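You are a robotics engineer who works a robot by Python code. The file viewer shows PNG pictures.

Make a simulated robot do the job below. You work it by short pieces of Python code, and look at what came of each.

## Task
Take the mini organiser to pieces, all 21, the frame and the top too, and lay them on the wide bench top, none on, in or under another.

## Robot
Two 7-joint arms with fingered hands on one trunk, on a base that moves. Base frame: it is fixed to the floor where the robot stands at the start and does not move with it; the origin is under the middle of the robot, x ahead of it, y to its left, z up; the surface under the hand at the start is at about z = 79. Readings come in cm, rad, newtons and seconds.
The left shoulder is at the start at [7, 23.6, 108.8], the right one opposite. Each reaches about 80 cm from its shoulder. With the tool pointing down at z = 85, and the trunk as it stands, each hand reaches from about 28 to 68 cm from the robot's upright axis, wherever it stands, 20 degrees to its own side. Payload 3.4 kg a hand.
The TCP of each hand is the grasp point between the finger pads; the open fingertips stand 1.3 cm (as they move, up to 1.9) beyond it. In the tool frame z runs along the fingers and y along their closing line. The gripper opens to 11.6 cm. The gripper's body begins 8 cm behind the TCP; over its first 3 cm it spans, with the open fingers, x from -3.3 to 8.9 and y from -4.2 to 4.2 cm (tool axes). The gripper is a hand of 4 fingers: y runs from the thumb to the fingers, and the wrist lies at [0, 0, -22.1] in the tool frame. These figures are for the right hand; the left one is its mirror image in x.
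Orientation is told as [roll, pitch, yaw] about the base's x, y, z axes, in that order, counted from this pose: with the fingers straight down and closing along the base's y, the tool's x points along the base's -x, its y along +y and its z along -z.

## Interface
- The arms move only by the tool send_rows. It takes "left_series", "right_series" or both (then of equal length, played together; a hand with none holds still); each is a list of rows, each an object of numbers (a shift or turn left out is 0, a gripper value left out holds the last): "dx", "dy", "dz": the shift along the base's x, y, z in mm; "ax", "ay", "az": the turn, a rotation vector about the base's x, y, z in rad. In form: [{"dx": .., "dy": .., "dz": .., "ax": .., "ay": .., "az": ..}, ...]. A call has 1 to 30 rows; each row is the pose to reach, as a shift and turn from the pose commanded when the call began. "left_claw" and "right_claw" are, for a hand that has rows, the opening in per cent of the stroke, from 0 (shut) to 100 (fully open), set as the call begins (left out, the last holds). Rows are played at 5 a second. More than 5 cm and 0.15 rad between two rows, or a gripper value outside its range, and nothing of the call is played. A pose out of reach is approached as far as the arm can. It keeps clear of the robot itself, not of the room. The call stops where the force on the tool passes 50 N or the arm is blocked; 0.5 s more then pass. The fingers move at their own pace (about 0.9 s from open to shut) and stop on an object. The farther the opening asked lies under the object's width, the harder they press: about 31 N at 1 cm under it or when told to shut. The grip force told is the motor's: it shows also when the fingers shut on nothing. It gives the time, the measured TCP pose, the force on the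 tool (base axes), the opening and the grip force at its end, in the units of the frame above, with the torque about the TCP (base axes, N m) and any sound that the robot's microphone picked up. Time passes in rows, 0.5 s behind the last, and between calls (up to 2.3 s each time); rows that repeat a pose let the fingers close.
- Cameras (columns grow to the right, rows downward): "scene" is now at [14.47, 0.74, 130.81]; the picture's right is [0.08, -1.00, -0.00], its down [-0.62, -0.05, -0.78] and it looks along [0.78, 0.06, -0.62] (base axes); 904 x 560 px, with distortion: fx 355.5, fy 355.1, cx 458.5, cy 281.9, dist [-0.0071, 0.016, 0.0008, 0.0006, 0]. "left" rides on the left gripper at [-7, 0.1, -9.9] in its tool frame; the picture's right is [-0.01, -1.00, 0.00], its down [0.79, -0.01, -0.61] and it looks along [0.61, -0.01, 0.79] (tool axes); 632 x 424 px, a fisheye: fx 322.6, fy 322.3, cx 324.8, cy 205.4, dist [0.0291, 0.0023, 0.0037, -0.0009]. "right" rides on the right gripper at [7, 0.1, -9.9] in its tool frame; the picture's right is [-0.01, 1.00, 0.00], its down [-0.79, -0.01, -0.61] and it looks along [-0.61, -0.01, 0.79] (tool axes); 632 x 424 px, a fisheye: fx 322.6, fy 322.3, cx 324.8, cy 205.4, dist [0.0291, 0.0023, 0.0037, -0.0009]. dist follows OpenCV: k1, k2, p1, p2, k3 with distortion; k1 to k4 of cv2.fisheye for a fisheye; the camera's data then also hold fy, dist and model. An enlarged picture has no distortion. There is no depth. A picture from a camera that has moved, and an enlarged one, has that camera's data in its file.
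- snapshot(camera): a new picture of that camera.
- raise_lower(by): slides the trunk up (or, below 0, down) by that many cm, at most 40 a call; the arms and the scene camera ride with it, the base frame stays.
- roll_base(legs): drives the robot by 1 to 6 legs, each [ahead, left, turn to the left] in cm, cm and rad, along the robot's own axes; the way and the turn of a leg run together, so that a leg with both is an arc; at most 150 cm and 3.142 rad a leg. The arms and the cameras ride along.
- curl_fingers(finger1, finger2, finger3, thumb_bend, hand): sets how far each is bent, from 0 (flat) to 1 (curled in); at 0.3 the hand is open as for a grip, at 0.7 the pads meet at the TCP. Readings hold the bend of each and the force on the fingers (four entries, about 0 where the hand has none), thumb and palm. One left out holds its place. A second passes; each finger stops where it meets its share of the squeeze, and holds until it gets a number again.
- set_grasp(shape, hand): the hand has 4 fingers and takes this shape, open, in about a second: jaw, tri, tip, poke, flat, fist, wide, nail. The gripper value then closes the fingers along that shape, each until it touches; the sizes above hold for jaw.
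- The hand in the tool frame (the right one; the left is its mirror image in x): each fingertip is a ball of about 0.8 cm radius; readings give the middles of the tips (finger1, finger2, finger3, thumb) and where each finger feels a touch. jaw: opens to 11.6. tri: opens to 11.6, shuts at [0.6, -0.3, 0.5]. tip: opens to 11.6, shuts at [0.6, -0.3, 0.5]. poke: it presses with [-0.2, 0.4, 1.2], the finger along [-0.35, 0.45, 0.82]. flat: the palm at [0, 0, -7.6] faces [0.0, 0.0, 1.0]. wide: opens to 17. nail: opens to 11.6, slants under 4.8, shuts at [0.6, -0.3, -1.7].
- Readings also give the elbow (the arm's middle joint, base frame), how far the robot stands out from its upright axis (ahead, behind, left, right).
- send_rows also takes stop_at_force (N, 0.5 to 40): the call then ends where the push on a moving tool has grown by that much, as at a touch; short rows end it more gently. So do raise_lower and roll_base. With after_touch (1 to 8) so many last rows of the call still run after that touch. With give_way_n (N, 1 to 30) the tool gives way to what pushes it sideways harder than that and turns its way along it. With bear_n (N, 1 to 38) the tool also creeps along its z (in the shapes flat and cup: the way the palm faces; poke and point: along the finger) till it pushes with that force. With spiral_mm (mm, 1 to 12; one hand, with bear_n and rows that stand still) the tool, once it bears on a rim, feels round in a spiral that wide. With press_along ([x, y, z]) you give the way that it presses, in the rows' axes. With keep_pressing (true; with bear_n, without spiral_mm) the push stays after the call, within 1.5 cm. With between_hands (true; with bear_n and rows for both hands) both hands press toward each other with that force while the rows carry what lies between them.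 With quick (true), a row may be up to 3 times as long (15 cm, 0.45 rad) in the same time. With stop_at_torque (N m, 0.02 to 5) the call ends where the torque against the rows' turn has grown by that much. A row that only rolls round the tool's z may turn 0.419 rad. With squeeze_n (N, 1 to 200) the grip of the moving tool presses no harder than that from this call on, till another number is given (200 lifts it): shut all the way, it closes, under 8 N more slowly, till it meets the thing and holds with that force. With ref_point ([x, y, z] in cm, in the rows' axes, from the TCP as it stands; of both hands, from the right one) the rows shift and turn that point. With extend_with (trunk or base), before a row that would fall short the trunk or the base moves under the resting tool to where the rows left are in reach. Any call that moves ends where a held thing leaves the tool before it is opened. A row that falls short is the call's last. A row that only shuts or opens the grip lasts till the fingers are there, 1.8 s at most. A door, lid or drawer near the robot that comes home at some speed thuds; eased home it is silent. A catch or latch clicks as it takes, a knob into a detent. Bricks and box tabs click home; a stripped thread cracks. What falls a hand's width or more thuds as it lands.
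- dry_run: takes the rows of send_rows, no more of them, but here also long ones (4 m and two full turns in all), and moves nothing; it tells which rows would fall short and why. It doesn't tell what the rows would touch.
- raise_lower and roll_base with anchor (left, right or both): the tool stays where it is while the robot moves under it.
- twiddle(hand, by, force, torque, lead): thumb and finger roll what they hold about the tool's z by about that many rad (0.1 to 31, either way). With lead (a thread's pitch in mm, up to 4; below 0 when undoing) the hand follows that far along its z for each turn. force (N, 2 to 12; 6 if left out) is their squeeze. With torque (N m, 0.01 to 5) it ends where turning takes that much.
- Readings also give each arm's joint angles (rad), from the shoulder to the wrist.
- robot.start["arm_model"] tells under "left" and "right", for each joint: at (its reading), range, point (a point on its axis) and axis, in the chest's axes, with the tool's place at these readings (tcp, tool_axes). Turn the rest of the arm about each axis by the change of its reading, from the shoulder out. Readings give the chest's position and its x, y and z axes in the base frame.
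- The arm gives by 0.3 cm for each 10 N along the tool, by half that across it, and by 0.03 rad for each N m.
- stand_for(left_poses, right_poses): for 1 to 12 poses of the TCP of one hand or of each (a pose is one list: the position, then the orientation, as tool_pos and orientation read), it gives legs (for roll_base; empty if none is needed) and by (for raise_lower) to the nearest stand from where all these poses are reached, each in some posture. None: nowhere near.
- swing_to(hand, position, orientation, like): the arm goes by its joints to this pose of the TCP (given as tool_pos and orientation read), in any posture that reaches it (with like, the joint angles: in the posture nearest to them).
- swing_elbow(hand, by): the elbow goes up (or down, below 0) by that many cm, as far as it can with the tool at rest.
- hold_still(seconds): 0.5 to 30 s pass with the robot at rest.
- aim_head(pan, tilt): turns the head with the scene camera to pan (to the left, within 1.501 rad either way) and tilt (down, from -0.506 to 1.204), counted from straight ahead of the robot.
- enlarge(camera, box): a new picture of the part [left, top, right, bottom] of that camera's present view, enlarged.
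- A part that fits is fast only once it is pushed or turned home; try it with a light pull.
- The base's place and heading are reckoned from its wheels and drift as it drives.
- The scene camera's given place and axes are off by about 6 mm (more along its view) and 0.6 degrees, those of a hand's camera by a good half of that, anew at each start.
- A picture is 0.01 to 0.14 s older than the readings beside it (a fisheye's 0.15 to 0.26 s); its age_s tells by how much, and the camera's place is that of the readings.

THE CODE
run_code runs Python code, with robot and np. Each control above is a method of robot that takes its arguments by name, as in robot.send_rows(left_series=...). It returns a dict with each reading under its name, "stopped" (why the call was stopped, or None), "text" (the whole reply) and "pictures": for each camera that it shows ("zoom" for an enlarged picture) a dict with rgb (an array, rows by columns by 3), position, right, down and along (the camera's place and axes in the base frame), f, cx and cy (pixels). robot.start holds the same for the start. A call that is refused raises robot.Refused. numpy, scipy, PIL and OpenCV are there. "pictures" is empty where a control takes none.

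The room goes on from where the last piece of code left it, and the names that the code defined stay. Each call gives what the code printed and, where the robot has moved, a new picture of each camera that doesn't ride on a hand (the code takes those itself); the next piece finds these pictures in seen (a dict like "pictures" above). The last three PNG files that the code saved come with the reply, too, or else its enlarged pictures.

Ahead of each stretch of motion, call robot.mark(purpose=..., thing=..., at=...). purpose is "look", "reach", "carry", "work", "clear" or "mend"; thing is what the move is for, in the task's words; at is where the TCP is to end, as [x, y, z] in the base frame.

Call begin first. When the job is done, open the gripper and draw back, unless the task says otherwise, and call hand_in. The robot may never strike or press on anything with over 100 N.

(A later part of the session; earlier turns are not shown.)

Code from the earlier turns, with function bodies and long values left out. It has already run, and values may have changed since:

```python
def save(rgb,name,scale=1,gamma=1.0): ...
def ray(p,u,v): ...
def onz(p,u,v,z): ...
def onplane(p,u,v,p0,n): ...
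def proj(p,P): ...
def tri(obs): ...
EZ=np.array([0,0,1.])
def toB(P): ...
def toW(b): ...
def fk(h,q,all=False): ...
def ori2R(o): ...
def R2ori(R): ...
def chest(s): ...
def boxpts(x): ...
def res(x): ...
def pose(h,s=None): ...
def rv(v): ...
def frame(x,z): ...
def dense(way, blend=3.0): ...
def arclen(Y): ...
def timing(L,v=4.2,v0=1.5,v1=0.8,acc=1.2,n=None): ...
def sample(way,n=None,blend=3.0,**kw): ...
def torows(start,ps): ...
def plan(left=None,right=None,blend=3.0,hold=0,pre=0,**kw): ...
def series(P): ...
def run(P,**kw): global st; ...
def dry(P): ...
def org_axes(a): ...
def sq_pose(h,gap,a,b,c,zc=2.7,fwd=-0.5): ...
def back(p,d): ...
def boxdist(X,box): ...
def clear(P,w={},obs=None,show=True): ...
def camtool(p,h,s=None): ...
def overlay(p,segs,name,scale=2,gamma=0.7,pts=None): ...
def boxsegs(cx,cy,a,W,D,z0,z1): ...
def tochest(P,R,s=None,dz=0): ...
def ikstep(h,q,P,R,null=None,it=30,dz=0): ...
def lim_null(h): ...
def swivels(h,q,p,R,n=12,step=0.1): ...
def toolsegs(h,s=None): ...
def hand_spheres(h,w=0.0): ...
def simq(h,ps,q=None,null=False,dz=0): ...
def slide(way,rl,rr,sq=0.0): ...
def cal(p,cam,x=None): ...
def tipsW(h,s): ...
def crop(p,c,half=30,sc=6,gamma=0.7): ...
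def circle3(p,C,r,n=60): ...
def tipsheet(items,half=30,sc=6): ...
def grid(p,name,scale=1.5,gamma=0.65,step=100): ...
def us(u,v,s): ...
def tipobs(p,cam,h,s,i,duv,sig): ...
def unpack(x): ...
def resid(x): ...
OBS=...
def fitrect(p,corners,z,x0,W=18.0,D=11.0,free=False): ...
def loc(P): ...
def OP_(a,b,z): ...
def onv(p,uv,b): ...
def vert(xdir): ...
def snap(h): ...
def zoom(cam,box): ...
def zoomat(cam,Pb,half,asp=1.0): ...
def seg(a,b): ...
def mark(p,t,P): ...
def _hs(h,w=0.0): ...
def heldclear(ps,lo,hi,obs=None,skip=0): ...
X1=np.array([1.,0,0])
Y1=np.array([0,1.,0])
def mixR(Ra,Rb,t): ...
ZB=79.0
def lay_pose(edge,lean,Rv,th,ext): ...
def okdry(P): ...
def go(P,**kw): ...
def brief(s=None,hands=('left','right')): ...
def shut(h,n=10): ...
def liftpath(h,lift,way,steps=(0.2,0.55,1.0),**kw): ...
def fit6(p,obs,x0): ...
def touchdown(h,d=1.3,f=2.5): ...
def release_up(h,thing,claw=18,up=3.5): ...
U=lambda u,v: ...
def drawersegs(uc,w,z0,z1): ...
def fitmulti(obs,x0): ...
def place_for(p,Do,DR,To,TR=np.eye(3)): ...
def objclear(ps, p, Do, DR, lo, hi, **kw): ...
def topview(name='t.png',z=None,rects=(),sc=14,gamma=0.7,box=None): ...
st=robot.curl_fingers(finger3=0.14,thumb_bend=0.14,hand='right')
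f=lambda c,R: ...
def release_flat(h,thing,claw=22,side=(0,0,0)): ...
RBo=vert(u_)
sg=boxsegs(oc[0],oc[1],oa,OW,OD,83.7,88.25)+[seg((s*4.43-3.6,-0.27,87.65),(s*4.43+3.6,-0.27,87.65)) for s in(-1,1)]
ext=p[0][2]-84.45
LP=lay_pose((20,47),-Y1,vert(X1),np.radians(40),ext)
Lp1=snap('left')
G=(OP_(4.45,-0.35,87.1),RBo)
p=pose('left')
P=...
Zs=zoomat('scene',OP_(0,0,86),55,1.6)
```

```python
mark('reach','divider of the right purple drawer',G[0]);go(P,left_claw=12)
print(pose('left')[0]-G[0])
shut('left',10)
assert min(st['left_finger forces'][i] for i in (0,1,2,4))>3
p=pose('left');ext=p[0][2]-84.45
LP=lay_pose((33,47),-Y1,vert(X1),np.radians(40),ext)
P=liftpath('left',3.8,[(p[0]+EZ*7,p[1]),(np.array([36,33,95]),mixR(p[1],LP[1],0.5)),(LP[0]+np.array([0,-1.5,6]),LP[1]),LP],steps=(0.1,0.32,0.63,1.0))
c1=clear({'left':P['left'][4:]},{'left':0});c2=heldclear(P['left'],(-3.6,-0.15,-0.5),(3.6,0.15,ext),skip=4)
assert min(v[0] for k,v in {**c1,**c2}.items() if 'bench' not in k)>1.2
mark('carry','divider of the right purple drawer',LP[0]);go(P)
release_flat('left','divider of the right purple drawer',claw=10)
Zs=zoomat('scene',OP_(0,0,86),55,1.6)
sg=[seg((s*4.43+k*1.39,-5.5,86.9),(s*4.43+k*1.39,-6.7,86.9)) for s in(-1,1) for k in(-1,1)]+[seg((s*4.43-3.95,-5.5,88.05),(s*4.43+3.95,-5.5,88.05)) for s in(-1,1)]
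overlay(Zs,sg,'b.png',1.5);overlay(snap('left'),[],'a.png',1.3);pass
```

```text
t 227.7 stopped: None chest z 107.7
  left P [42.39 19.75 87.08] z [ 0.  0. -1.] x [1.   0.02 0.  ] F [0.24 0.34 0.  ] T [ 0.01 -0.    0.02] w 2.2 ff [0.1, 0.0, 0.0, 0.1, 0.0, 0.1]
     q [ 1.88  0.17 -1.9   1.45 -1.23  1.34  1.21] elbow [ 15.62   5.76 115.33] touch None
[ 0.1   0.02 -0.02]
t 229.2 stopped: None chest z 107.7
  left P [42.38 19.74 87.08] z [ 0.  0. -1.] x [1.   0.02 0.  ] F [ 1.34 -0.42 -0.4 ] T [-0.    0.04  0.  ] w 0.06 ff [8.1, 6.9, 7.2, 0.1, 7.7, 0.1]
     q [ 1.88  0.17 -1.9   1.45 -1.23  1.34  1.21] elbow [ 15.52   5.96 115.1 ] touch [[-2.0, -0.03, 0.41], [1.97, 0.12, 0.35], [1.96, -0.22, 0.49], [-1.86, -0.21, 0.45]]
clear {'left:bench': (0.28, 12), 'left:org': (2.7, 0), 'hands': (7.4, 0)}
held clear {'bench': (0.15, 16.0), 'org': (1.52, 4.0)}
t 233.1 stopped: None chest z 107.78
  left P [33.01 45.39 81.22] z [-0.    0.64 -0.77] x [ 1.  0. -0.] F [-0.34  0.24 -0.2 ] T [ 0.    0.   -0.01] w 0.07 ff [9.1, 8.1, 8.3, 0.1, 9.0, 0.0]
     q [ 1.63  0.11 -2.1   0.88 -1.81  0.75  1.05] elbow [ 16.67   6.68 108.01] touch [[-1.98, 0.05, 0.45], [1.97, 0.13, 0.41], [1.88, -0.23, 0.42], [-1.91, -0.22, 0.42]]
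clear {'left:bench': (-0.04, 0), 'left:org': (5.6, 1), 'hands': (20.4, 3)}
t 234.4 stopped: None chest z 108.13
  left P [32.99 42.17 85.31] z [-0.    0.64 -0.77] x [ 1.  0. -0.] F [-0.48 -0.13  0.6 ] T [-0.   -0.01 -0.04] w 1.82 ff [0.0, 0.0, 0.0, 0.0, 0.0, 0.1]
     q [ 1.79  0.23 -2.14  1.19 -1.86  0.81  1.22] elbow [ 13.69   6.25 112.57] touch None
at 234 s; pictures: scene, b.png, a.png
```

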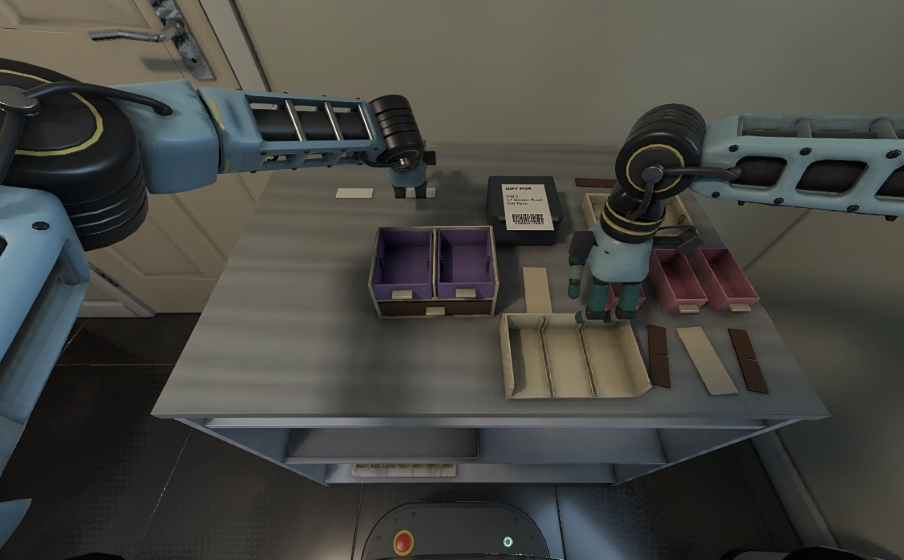

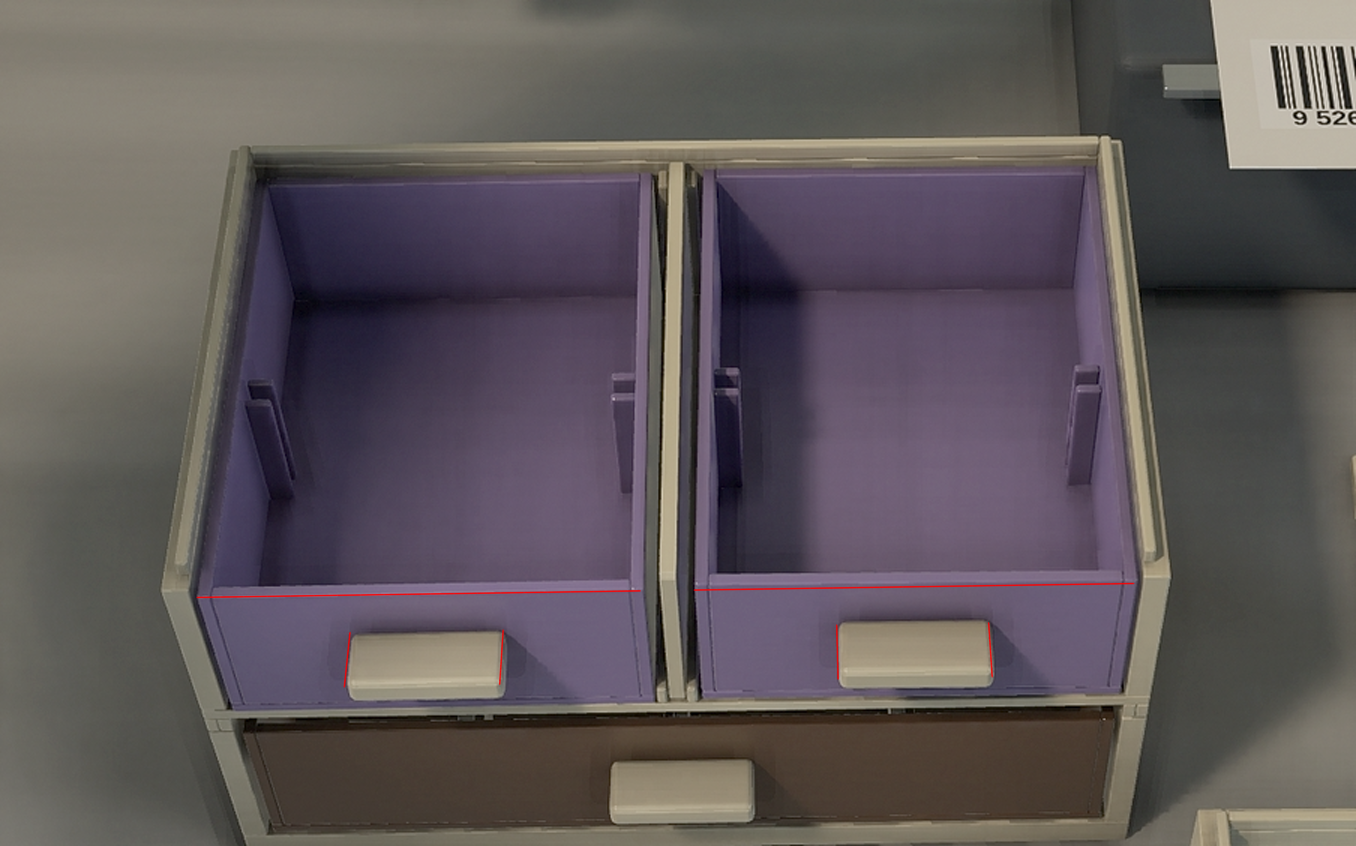

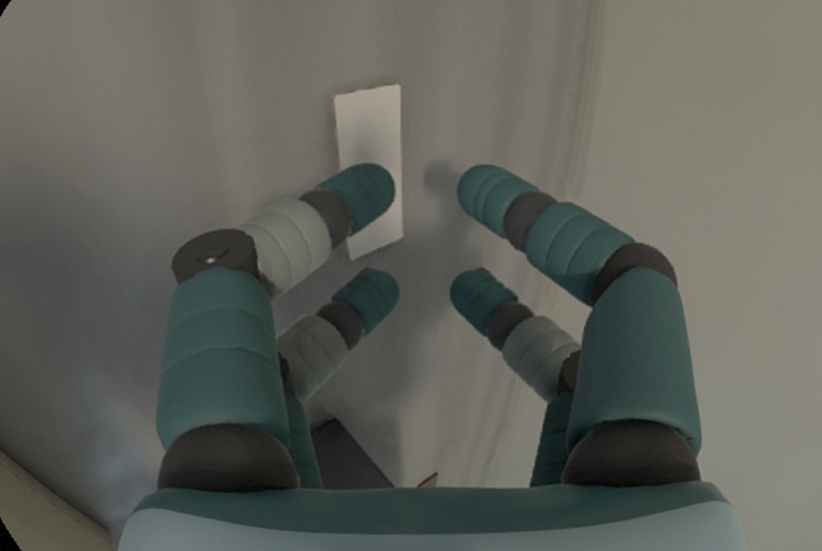

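```python
G=(OP_(-4.39,-5.42,87.95),RBo);p=pose('left')
P=plan(left=[(np.array([33,32,95]),mixR(p[1],RBo,0.55)),(G[0]+np.array([0,3,7.5]),RBo),(G[0]+EZ*5.5,RBo),G],blend=2.5,v1=0.4,acc=0.8)
clear({'left':P['left'][:-4]},{'left':2.0})
mark('reach','left purple drawer',G[0]);go(P,left_claw=11)
print(pose('left')[0]-G[0])
Zs=zoomat('scene',OP_(-4.4,-6,87.5),26,1.6);overlay(Zs,sg,'b.png',1.3,pts=tipsW('left',st))
Zh=zoomat('left',OP_(-4.4,-6,87),70);overlay(Zh,sg,'a.png',1.3,pts=tipsW('left',st));pass
```

```text
clear {'left:bench': (4.98, 0), 'left:org': (2.72, 9), 'hands': (13.6, 9)}
t 237.6 stopped: None chest z 107.75
  left P [33.52 14.66 88.25] z [-0.  0. -1.] x [ 1.    0.01 -0.  ] F [ 0.67  0.06 -0.7 ] T [-0.04 -0.01  0.  ] w 2.0 ff [0.1, 0.1, 0.0, 0.0, 0.1, 0.0]
     q [ 2.02  0.52 -1.97  1.9  -1.25  1.3   1.27] elbow [  5.96   2.42 117.65] touch None
[-0.02  0.15  0.3 ]
at 238 s; pictures: scene, b.png, a.png
```

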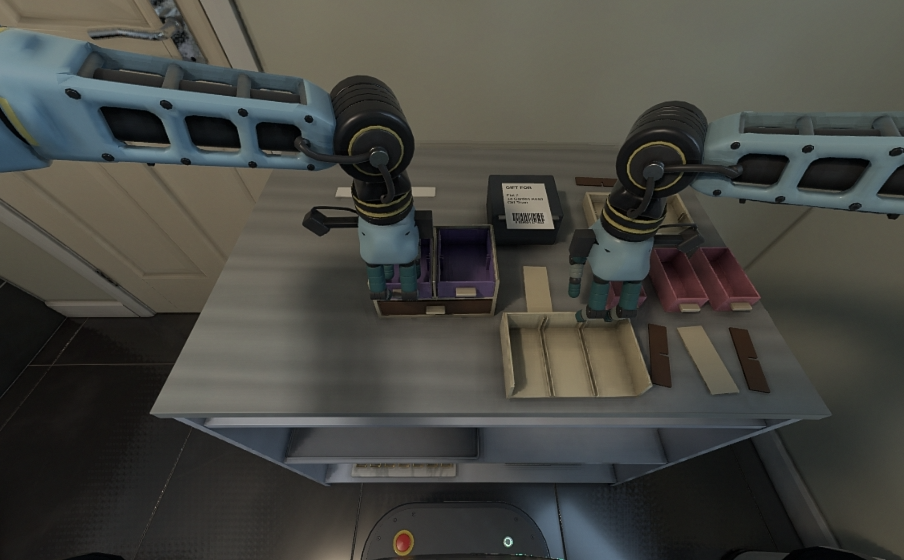

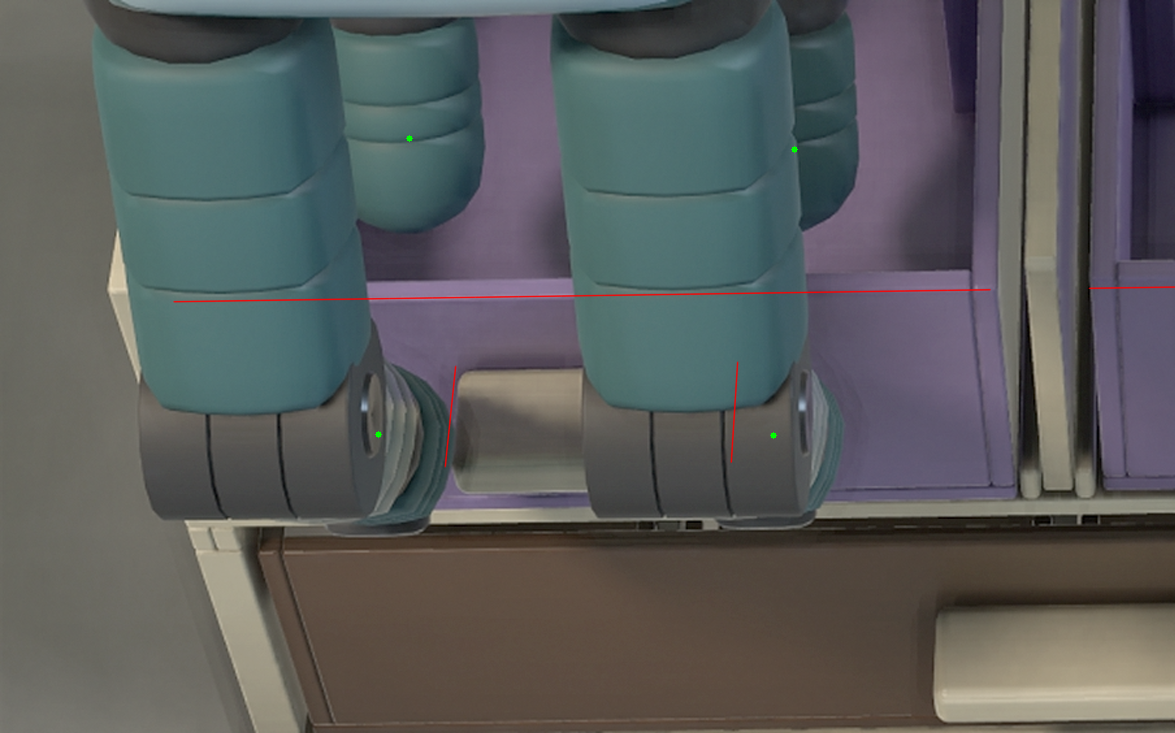

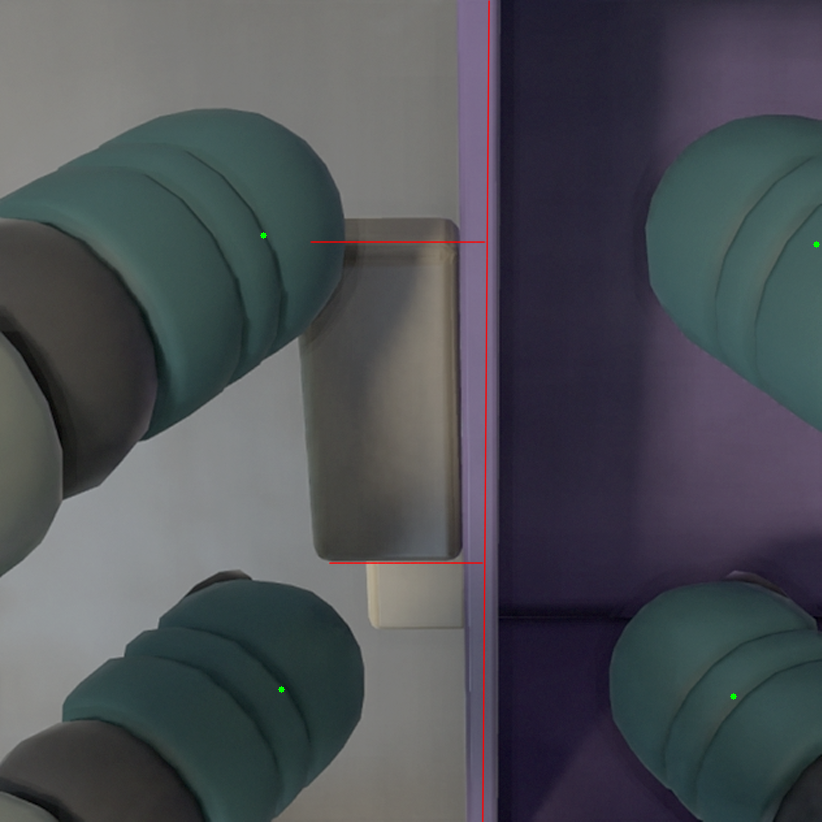

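```python
p=pose('left')
run({'left':[(p[0]+np.array([0.17,-0.1,-0.32]),p[1])]})
shut('left',20);print(st['left_fingertips'])
assert min(st['left_finger forces'][i] for i in (0,1,2,4))>5
p=pose('left');mark('carry','left purple drawer',p[0]+EZ*6)
run({'left':[(p[0]+EZ*t,p[1]) for t in (0.3,0.8,1.6,2.7,4.0,5.2,6.2)]});print(st['left_fingertips'])
Lp=snap('left');overlay(Lp,[],'a.png',1.6)
Zs=zoomat('scene',OP_(-3,0,92),60,1.6);overlay(Zs,[],'b.png',1.5);pass
```

```text
t 238.2 stopped: None chest z 107.75
  left P [33.63 14.43 87.91] z [-0.  0. -1.] x [ 1.    0.01 -0.  ] F [-0.06  1.21  0.5 ] T [-0.04  0.01  0.01] w 2.0 ff [0.3, 0.1, 0.0, 0.1, 0.1, 0.1]
     q [ 2.01  0.51 -1.97  1.9  -1.26  1.29  1.28] elbow [  6.47   2.61 117.27] touch None
t 239.7 stopped: None chest z 107.75
  left P [33.66 14.43 87.87] z [-0. -0. -1.] x [ 1.    0.01 -0.  ] F [ 1.98 -1.53  0.  ] T [-0.05 -0.   -0.11] w 0.45 ff [11.7, 14.2, 12.2, 0.1, 11.4, 0.0]
     q [ 2.01  0.51 -1.97  1.9  -1.26  1.29  1.28] elbow [  6.47   2.61 117.27] touch [[-1.48, 1.27, 1.15], [1.8, 0.22, 0.37], [1.87, -0.04, 0.45], [-1.88, -0.11, 0.24]]
[[-1.97, 1.32, 0.23], [1.88, 0.64, 0.37], [1.99, -0.64, 0.42], [-1.92, -0.59, 0.36]]
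t 241.6 stopped: None chest z 107.76
  left P [33.64 14.49 94.04] z [-0.  0. -1.] x [ 1.    0.02 -0.  ] F [-0.05 -0.41 -0.3 ] T [-0.05 -0.01  0.01] w 0.38 ff [16.1, 20.0, 19.4, 0.0, 15.5, 0.0]
     q [ 2.11  0.52 -1.9   1.86 -1.14  1.41  1.24] elbow [  6.07   1.22 120.01] touch [[-1.46, 1.47, 1.24], [1.72, 0.2, 0.35], [1.88, -0.13, 0.42], [-1.85, 0.21, 0.27]]
[[-1.91, 1.4, 0.38], [1.88, 0.64, 0.37], [1.92, -0.6, 0.34], [-1.92, -0.21, 0.28]]
at 242 s; pictures: scene, a.png, b.png
```

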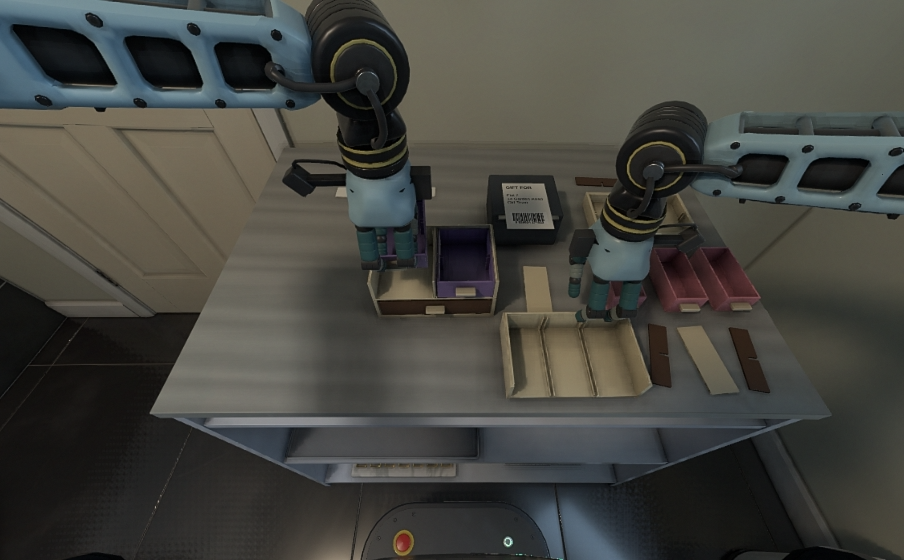

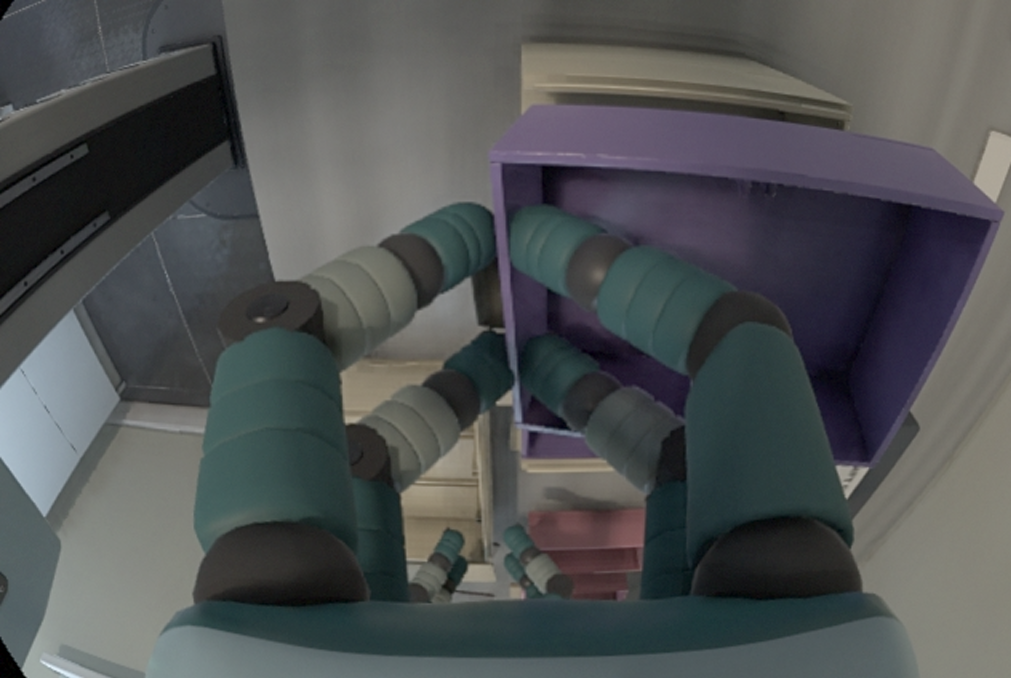

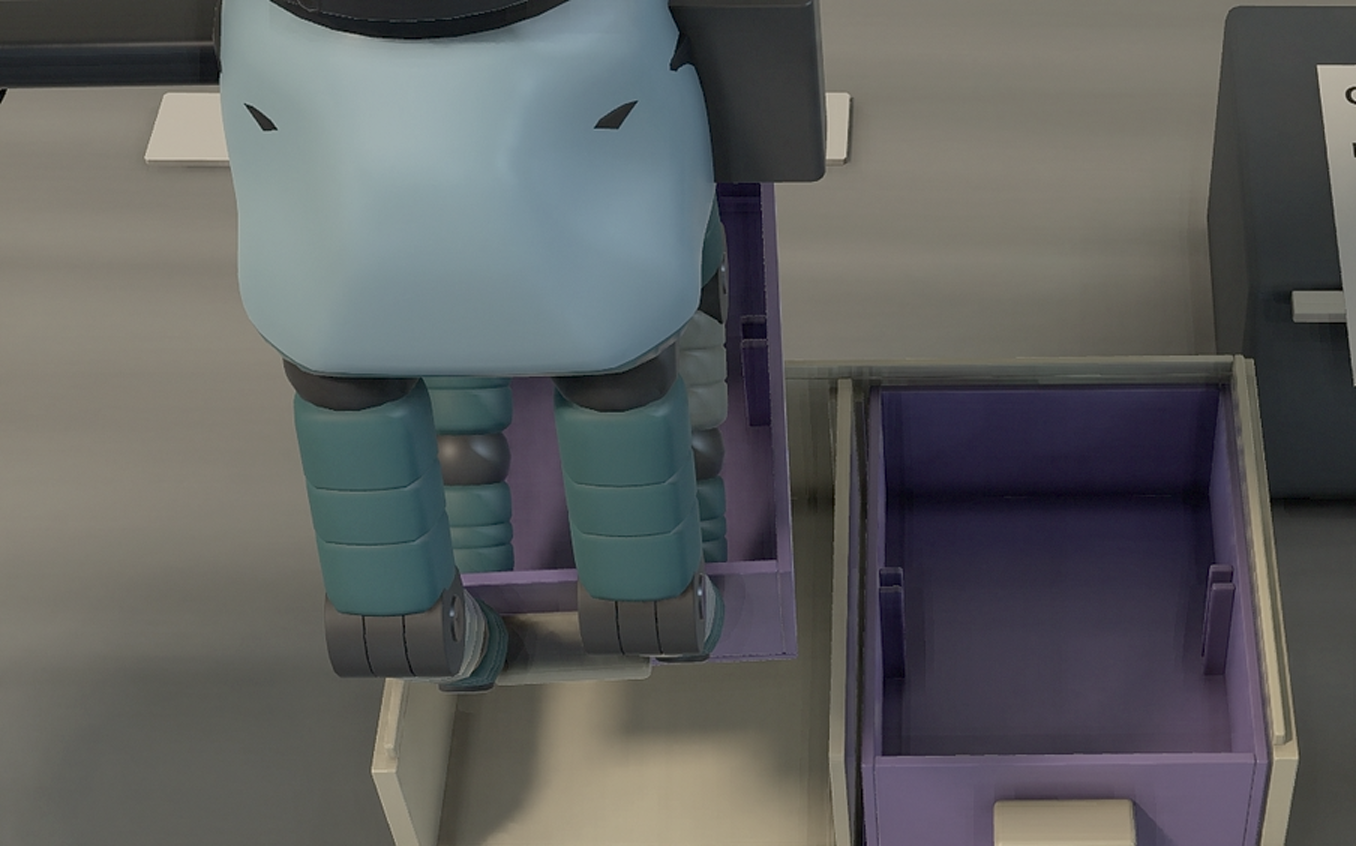

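```python
PW=3.96
ob_=[(Lp,(-PW,0,0),us(490,152,1.6),1),(Lp,(-PW,10.2,0),us(1003,213,1.6),1),(Lp,(-PW,10.2,-3.75),us(932,148,1.6),1),(Lp,(-PW,0,-3.75),us(531,106,1.6),1),(Lp,(PW,10.2,0),us(870,465,1.6),1),(Lp,(PW,0,0),us(514,426,1.6),1),
     (Zs,(PW,0,0),us(793,571,1.5),0.5),(Zs,(PW,0,-3.75),us(798,658,1.5),0.5)]
Do,DR=fitmulti(ob_,[33.5,14,94,0.2,0,0])
p=pose('left')
OBS['pd1']=(20,45.3,0,7.5,3.6,ZB,79.3);OBS['pd2']=(33,45.3,0,7.5,3.6,ZB,79.3)
LP=place_for(p,Do,DR,[8.7,29.3,ZB+3.75+0.6]);print(LP)
P=plan(left=[(p[0]+np.array([-4,1,1]),p[1]),(np.array([17,24,93]),mixR(p[1],LP[1],0.7)),(LP[0]+EZ*4.5,LP[1]),LP],blend=3,v=3.8,v1=0.6,v0=1.0,acc=0.8)
clear(P);c=objclear(P['left'],p,Do,DR,(-4,-1.2,-3.8),(4,10.2,0));print(okdry(P))
```

```text
fit [33.68 13.93 94.53] [13.35  2.48  4.05] res [-0.  -0.9  1.4  0.6 -1.5 -1.7  0.6 -4.1 -0.6  1.1  0.6  1.9  3.2 -0.4  2.5  1.4]
(array([ 8.72, 29.73, 82.74]), array([[ 1.  , -0.06,  0.03],
       [-0.05, -0.97, -0.23],
       [ 0.05,  0.23, -0.97]]))
clear {'left:bench': (1.95, 13), 'left:org': (4.1, 0), 'hands': (15.0, 0)}
held clear {'bench': (0.55, 13.0), 'org': (1.95, 0.0)}
True
at 242 s; pictures: scene
```

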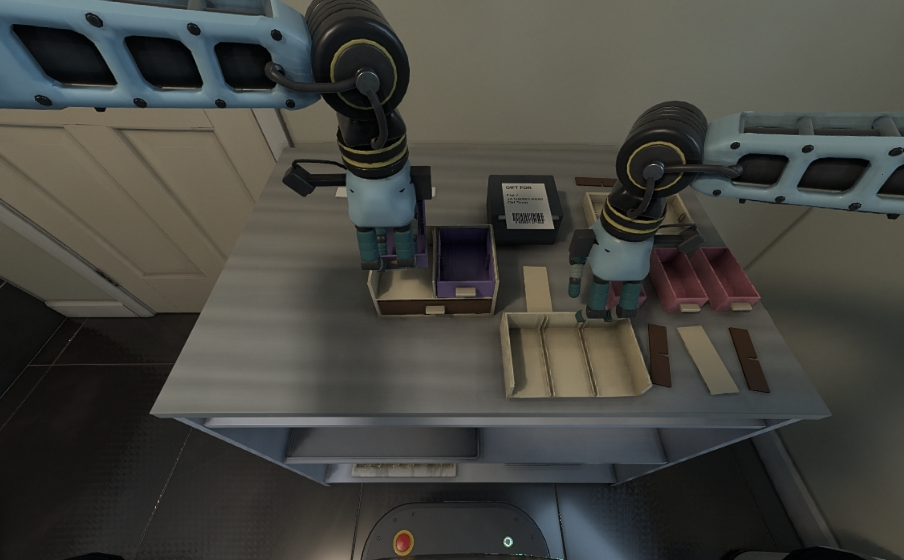

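```python
mark('carry','left purple drawer',LP[0]);go(P)
touchdown('left',d=1.3,f=2.0)
if st['stopped']: release_up('left','left purple drawer',claw=12,up=4)
Zs=zoomat('scene',OP_(0,0,86),55,1.6);overlay(Zs,sg,'b.png',1.5);overlay(snap('left'),[],'a.png',1.3);pass
```

```text
t 245.6 stopped: None chest z 107.85
  left P [ 8.73 29.82 82.71] z [ 0.03 -0.23 -0.97] x [ 1.   -0.05  0.04] F [ 0.63  0.51 -1.9 ] T [-0.06 -0.01  0.  ] w 0.33 ff [15.4, 18.5, 19.2, 0.0, 14.0, 0.0]
     q [ 1.67  0.52 -2.    0.73 -1.16  1.61  0.1 ] elbow [  5.91   4.38 109.16] touch [[-1.55, 1.34, 1.21], [1.83, 0.19, 0.37], [1.88, -0.15, 0.35], [-1.82, 0.16, 0.4]]
t 246.9 stopped: stopped in row 4 (left hand): the force on the tool changed by as much as was asked; the commanded pose now lies on the row's line, as far along as the tool got chest z 107.85
  left P [ 8.76 29.65 82.31] z [ 0.03 -0.23 -0.97] x [ 1.   -0.05  0.04] F [-0.23  0.52 -0.6 ] T [-0.02 -0.01  0.04] w 0.26 ff [16.4, 18.7, 19.3, 0.1, 15.0, 0.0]
     q [ 1.66  0.52 -2.    0.72 -1.16  1.6   0.09] elbow [  6.24   4.67 108.88] touch [[-1.5, 1.35, 1.17], [1.8, 0.24, 0.28], [1.98, -0.12, 0.41], [-1.8, 0.11, 0.29]]
  >> stopped in row 4 (left hand): the force on the tool changed by as much as was asked; the commanded pose now lies on the row's line, as far along as the tool got
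touch height 3.3100000000000023
t 248.9 stopped: None chest z 107.85
  left P [ 8.69 29.65 86.57] z [ 0.03 -0.23 -0.97] x [ 1.   -0.05  0.05] F [-0.28  0.11  0.3 ] T [-0.01 -0.02  0.  ] w 1.99 ff [0.0, 0.1, 0.0, 0.1, 0.0, 0.0]
     q [ 1.73  0.54 -1.98  0.75 -1.17  1.68  0.11] elbow [  5.86   3.97 110.65] touch None
at 249 s; pictures: scene, b.png, a.png
```

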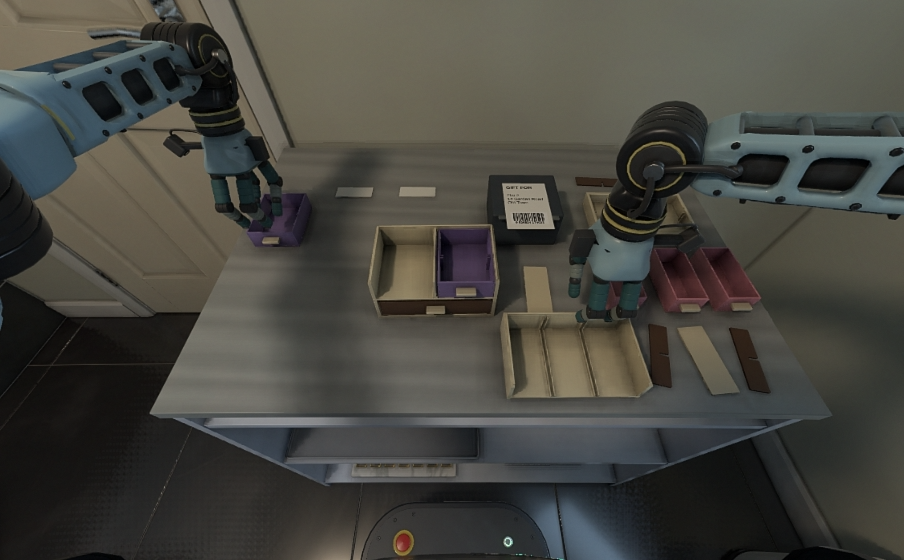

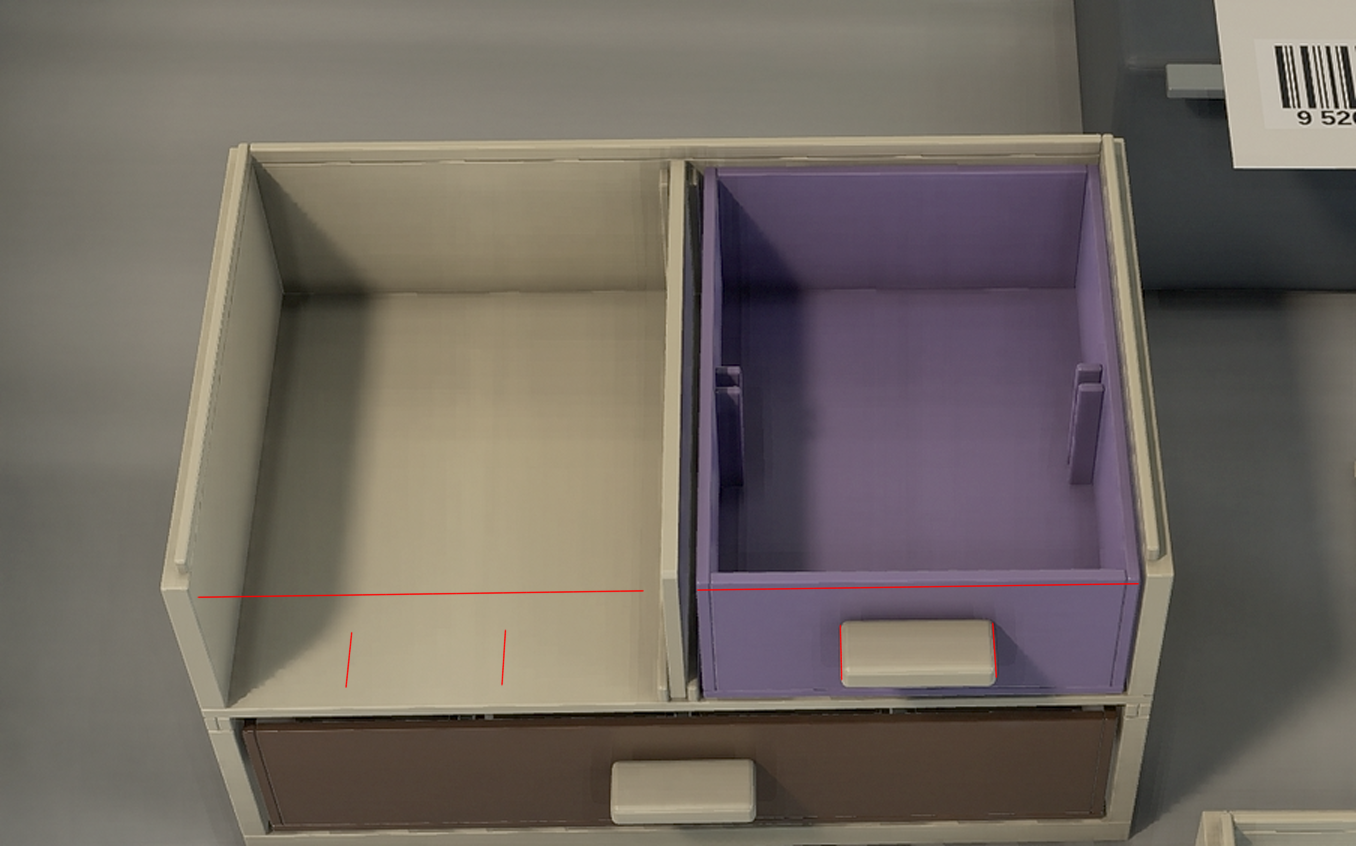

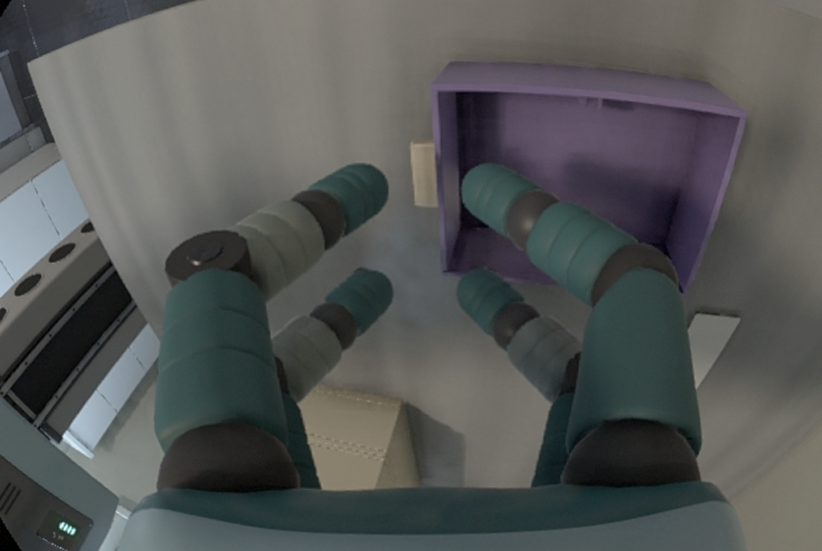

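```python
import inspect
print(OBS)
print(pose('left'),pose('right'))
topview()
```

```text
{'bench': (45.5, 30, 0, 90, 61, 70, 79.0), 'printer': (53.3, 36, 0, 12.5, 12.2, 79.15, 86.8), 'label': (53.2, 28.6, 0, 10, 4.5, 85.5, 86.8), 'wall': (45, 72, 0, 300, 20, 0, 250), 'org': (np.float64(37.83172632536081), np.float64(20.00080044802793), np.float64(0.017453292519943295), 18.0, 11.0, 79.0, 88.8), 'top': (75.5, 35.5, 0, 18, 11, 79.0, 82), 'pink1': (76.9, 20.2, 0, 5, 11.4, 79.0, 82.8), 'pink2': (84.8, 20.2, 0, 5, 11.4, 79.0, 82.8), 'pink3': (67.6, 20.4, 0, 5, 11.4, 79.0, 82.8), 'flatsR': (77.3, 7.7, 0, 17.6, 11.4, 79.0, 79.3), 'part2': (53.6, 19.8, 0, 4.6, 10.6, 79.0, 79.3), 'st3': (56.7, 7.3, 0, 18, 11, 79.0, 84.1), 'pd1': (20, 45.3, 0, 7.5, 3.6, 79.0, 79.3), 'pd2': (33, 45.3, 0, 7.5, 3.6, 79.0, 79.3)}
(array([ 8.69, 29.65, 86.57]), array([[ 1.  , -0.06,  0.03],
       [-0.05, -0.97, -0.23],
       [ 0.05,  0.23, -0.97]])) (array([59.73, 12.61, 86.43]), array([[ 1.  ,  0.02,  0.  ],
       [ 0.02, -1.  , -0.1 ],
       [ 0.  ,  0.1 , -1.  ]]))
at 249 s; pictures: t.png
```

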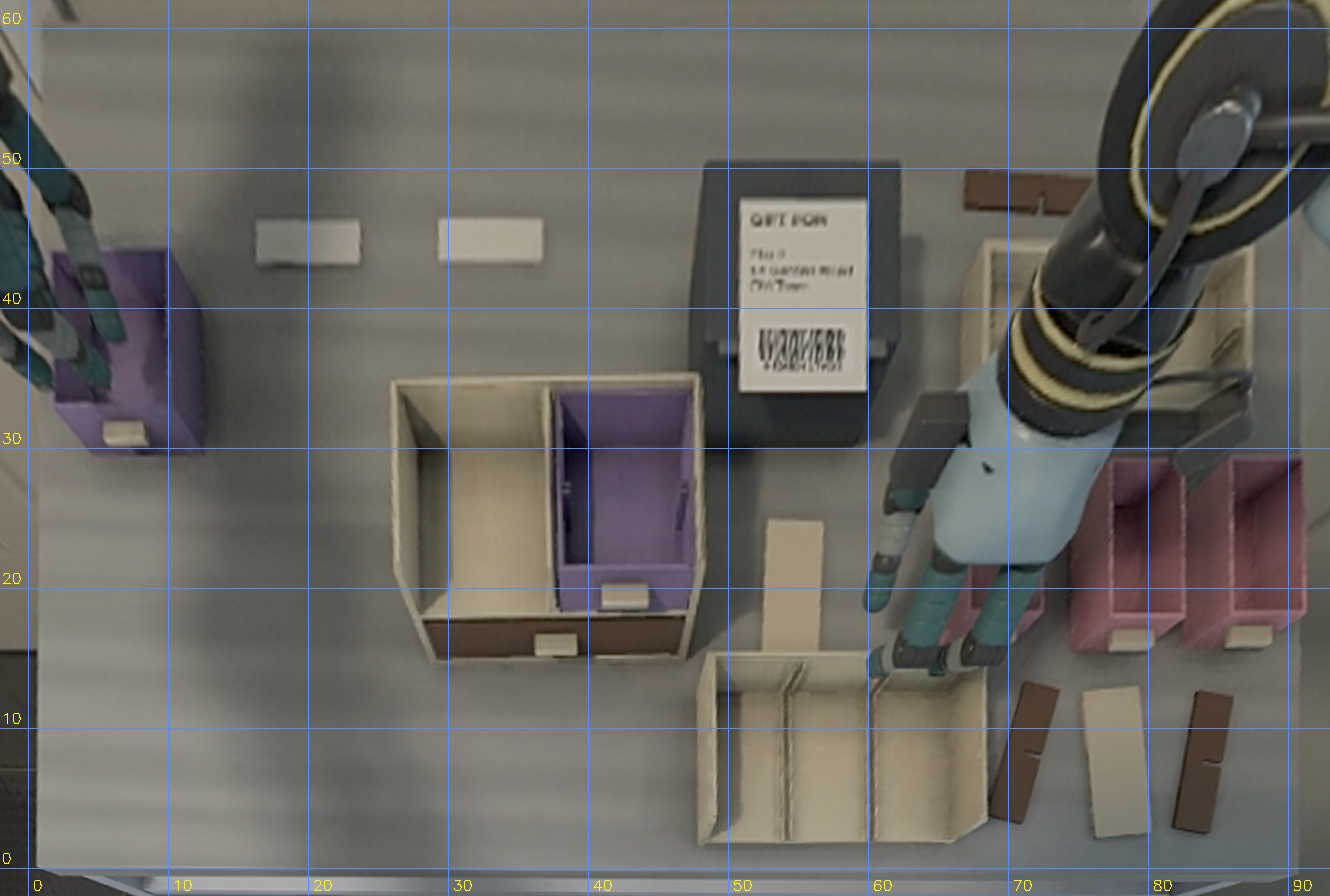

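```python
p=zoomat('scene',OP_(0,0,86),48,1.3)
S=[seg((4.43-PW,-5.42,88),(4.43+PW,-5.42,88)),seg((4.43-PW,4.78,88),(4.43+PW,4.78,88)),seg((4.43-PW,-5.42,88),(4.43-PW,4.78,88)),seg((4.43+PW,-5.42,88),(4.43+PW,4.78,88))]
overlay(p,S,'a.png',scale=1.5)
print(p['rgb'].shape)
```

```text
(564, 904, 3)
at 249 s; pictures: a.png
```

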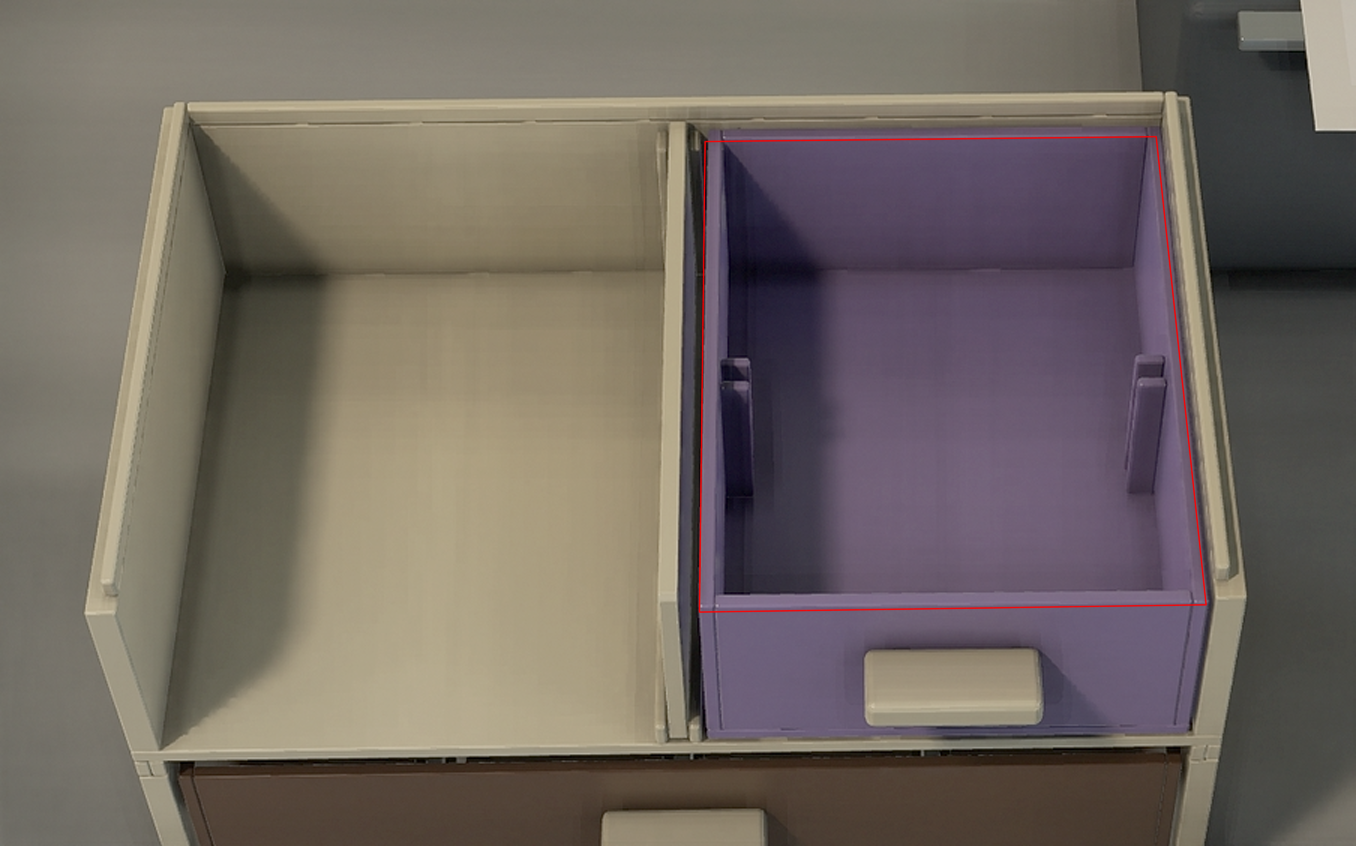

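```python
print(onv(p,U(868,650),-5.42),onv(p,U(1040,648),-5.42),onv(p,U(700,611),-5.42),onv(p,U(1207,603),-5.42))
OBS['purple1']=(8.7,34.4,0,8,10.4,79.0,82.8)
print(st['left_fingertips'],st['left_gripper_width'])
G=OP_(4.40,-5.30,87.98)
pl=pose('left')
w=[(pl[0]+np.array([3,-1.5,4.5]),mixR(pl[1],RBo,0.3)),(G+EZ*5.2+np.array([-6,1.5,0]),RBo),(G+EZ*3.4,RBo)]
P=plan(left=w,blend=3,v1=0.8)
print(len(P['left']));clear(P,{'left':2});dry(P)
Q,m,EL,E=simq('left',P['left']+[(G,RBo)]);print(Q[-1],m.min(0),EL[-1])
clear({'left':[(G,RBo)]},{'left':2})
```

```text
[ 3.11 -5.42 86.9 ] [ 5.85 -5.42 86.88] [ 0.49 -5.42 88.01] [ 8.41 -5.42 88.03]
[[-1.87, 1.69, 0.44], [1.99, 1.8, 0.41], [1.8, -1.81, 0.52], [-1.9, -1.78, 0.42]] 1.99
12
clear {'left:org': (1.13, 11), 'left:purple1': (3.48, 0), 'hands': (4.8, 11)}
DRY 12 rows: every row is in reach
left fingertips at the last pose, as now bent (base frame): [[67.4, -19.6, 90.7], [68.8, -23.1, 90.8], [72.1, -21.7, 90.7], [70.7, -18.2, 90.7]]
[ 1.95  0.22 -1.91  1.66 -1.21  1.31  1.35] [0.94 0.62 0.59 0.8  1.65 0.34 1.65] [ 14.25   5.2  117.1 ]
clear {'left:org': (-2.27, 0), 'left:st3': (4.03, 0), 'hands': (4.3, 0)}
at 249 s; pictures: scene
```

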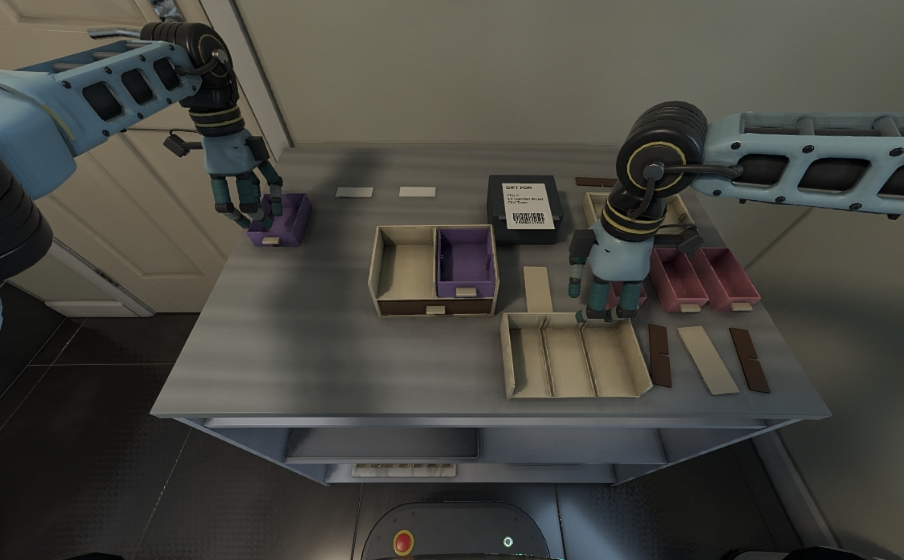

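```python
G=OP_(4.42,-5.30,88.0)
w=[(pl[0]+np.array([3,-1.5,4.5]),mixR(pl[1],RBo,0.3)),(G+EZ*5.2+np.array([-6,1.5,0]),RBo),(G+EZ*3.4,RBo)]
P=plan(left=w,blend=3,v1=0.8)
mark('reach','right purple drawer',G)
go(P,left_claw=11)
p=snap('left')
S=[seg((4.45-PW,-5.42,88),(4.45+PW,-5.42,88)),seg((4.45-PW,4.78,88),(4.45+PW,4.78,88)),seg((4.45-PW,-5.42,88),(4.45-PW,4.78,88)),seg((4.45+PW,-5.42,88),(4.45+PW,4.78,88)),seg((3.11,-5.42,86.85),(3.11,-6.4,86.85)),seg((5.85,-5.42,86.85),(5.85,-6.4,86.85))]
overlay(p,S,'a.png',scale=2,pts=tipsW('left',st))
```

```text
t 252.6 stopped: None chest z 107.84
  left P [42.47 14.88 91.13] z [ 0. -0. -1.] x [1.   0.02 0.  ] F [-0.56  0.22  0.1 ] T [-0.02 -0.02 -0.03] w 1.9 ff [0.0, 0.0, 0.0, 0.0, 0.1, 0.0]
     q [ 1.99  0.23 -1.85  1.65 -1.17  1.38  1.34] elbow [ 14.06   4.89 118.14] touch None
at 253 s; pictures: scene, a.png
```

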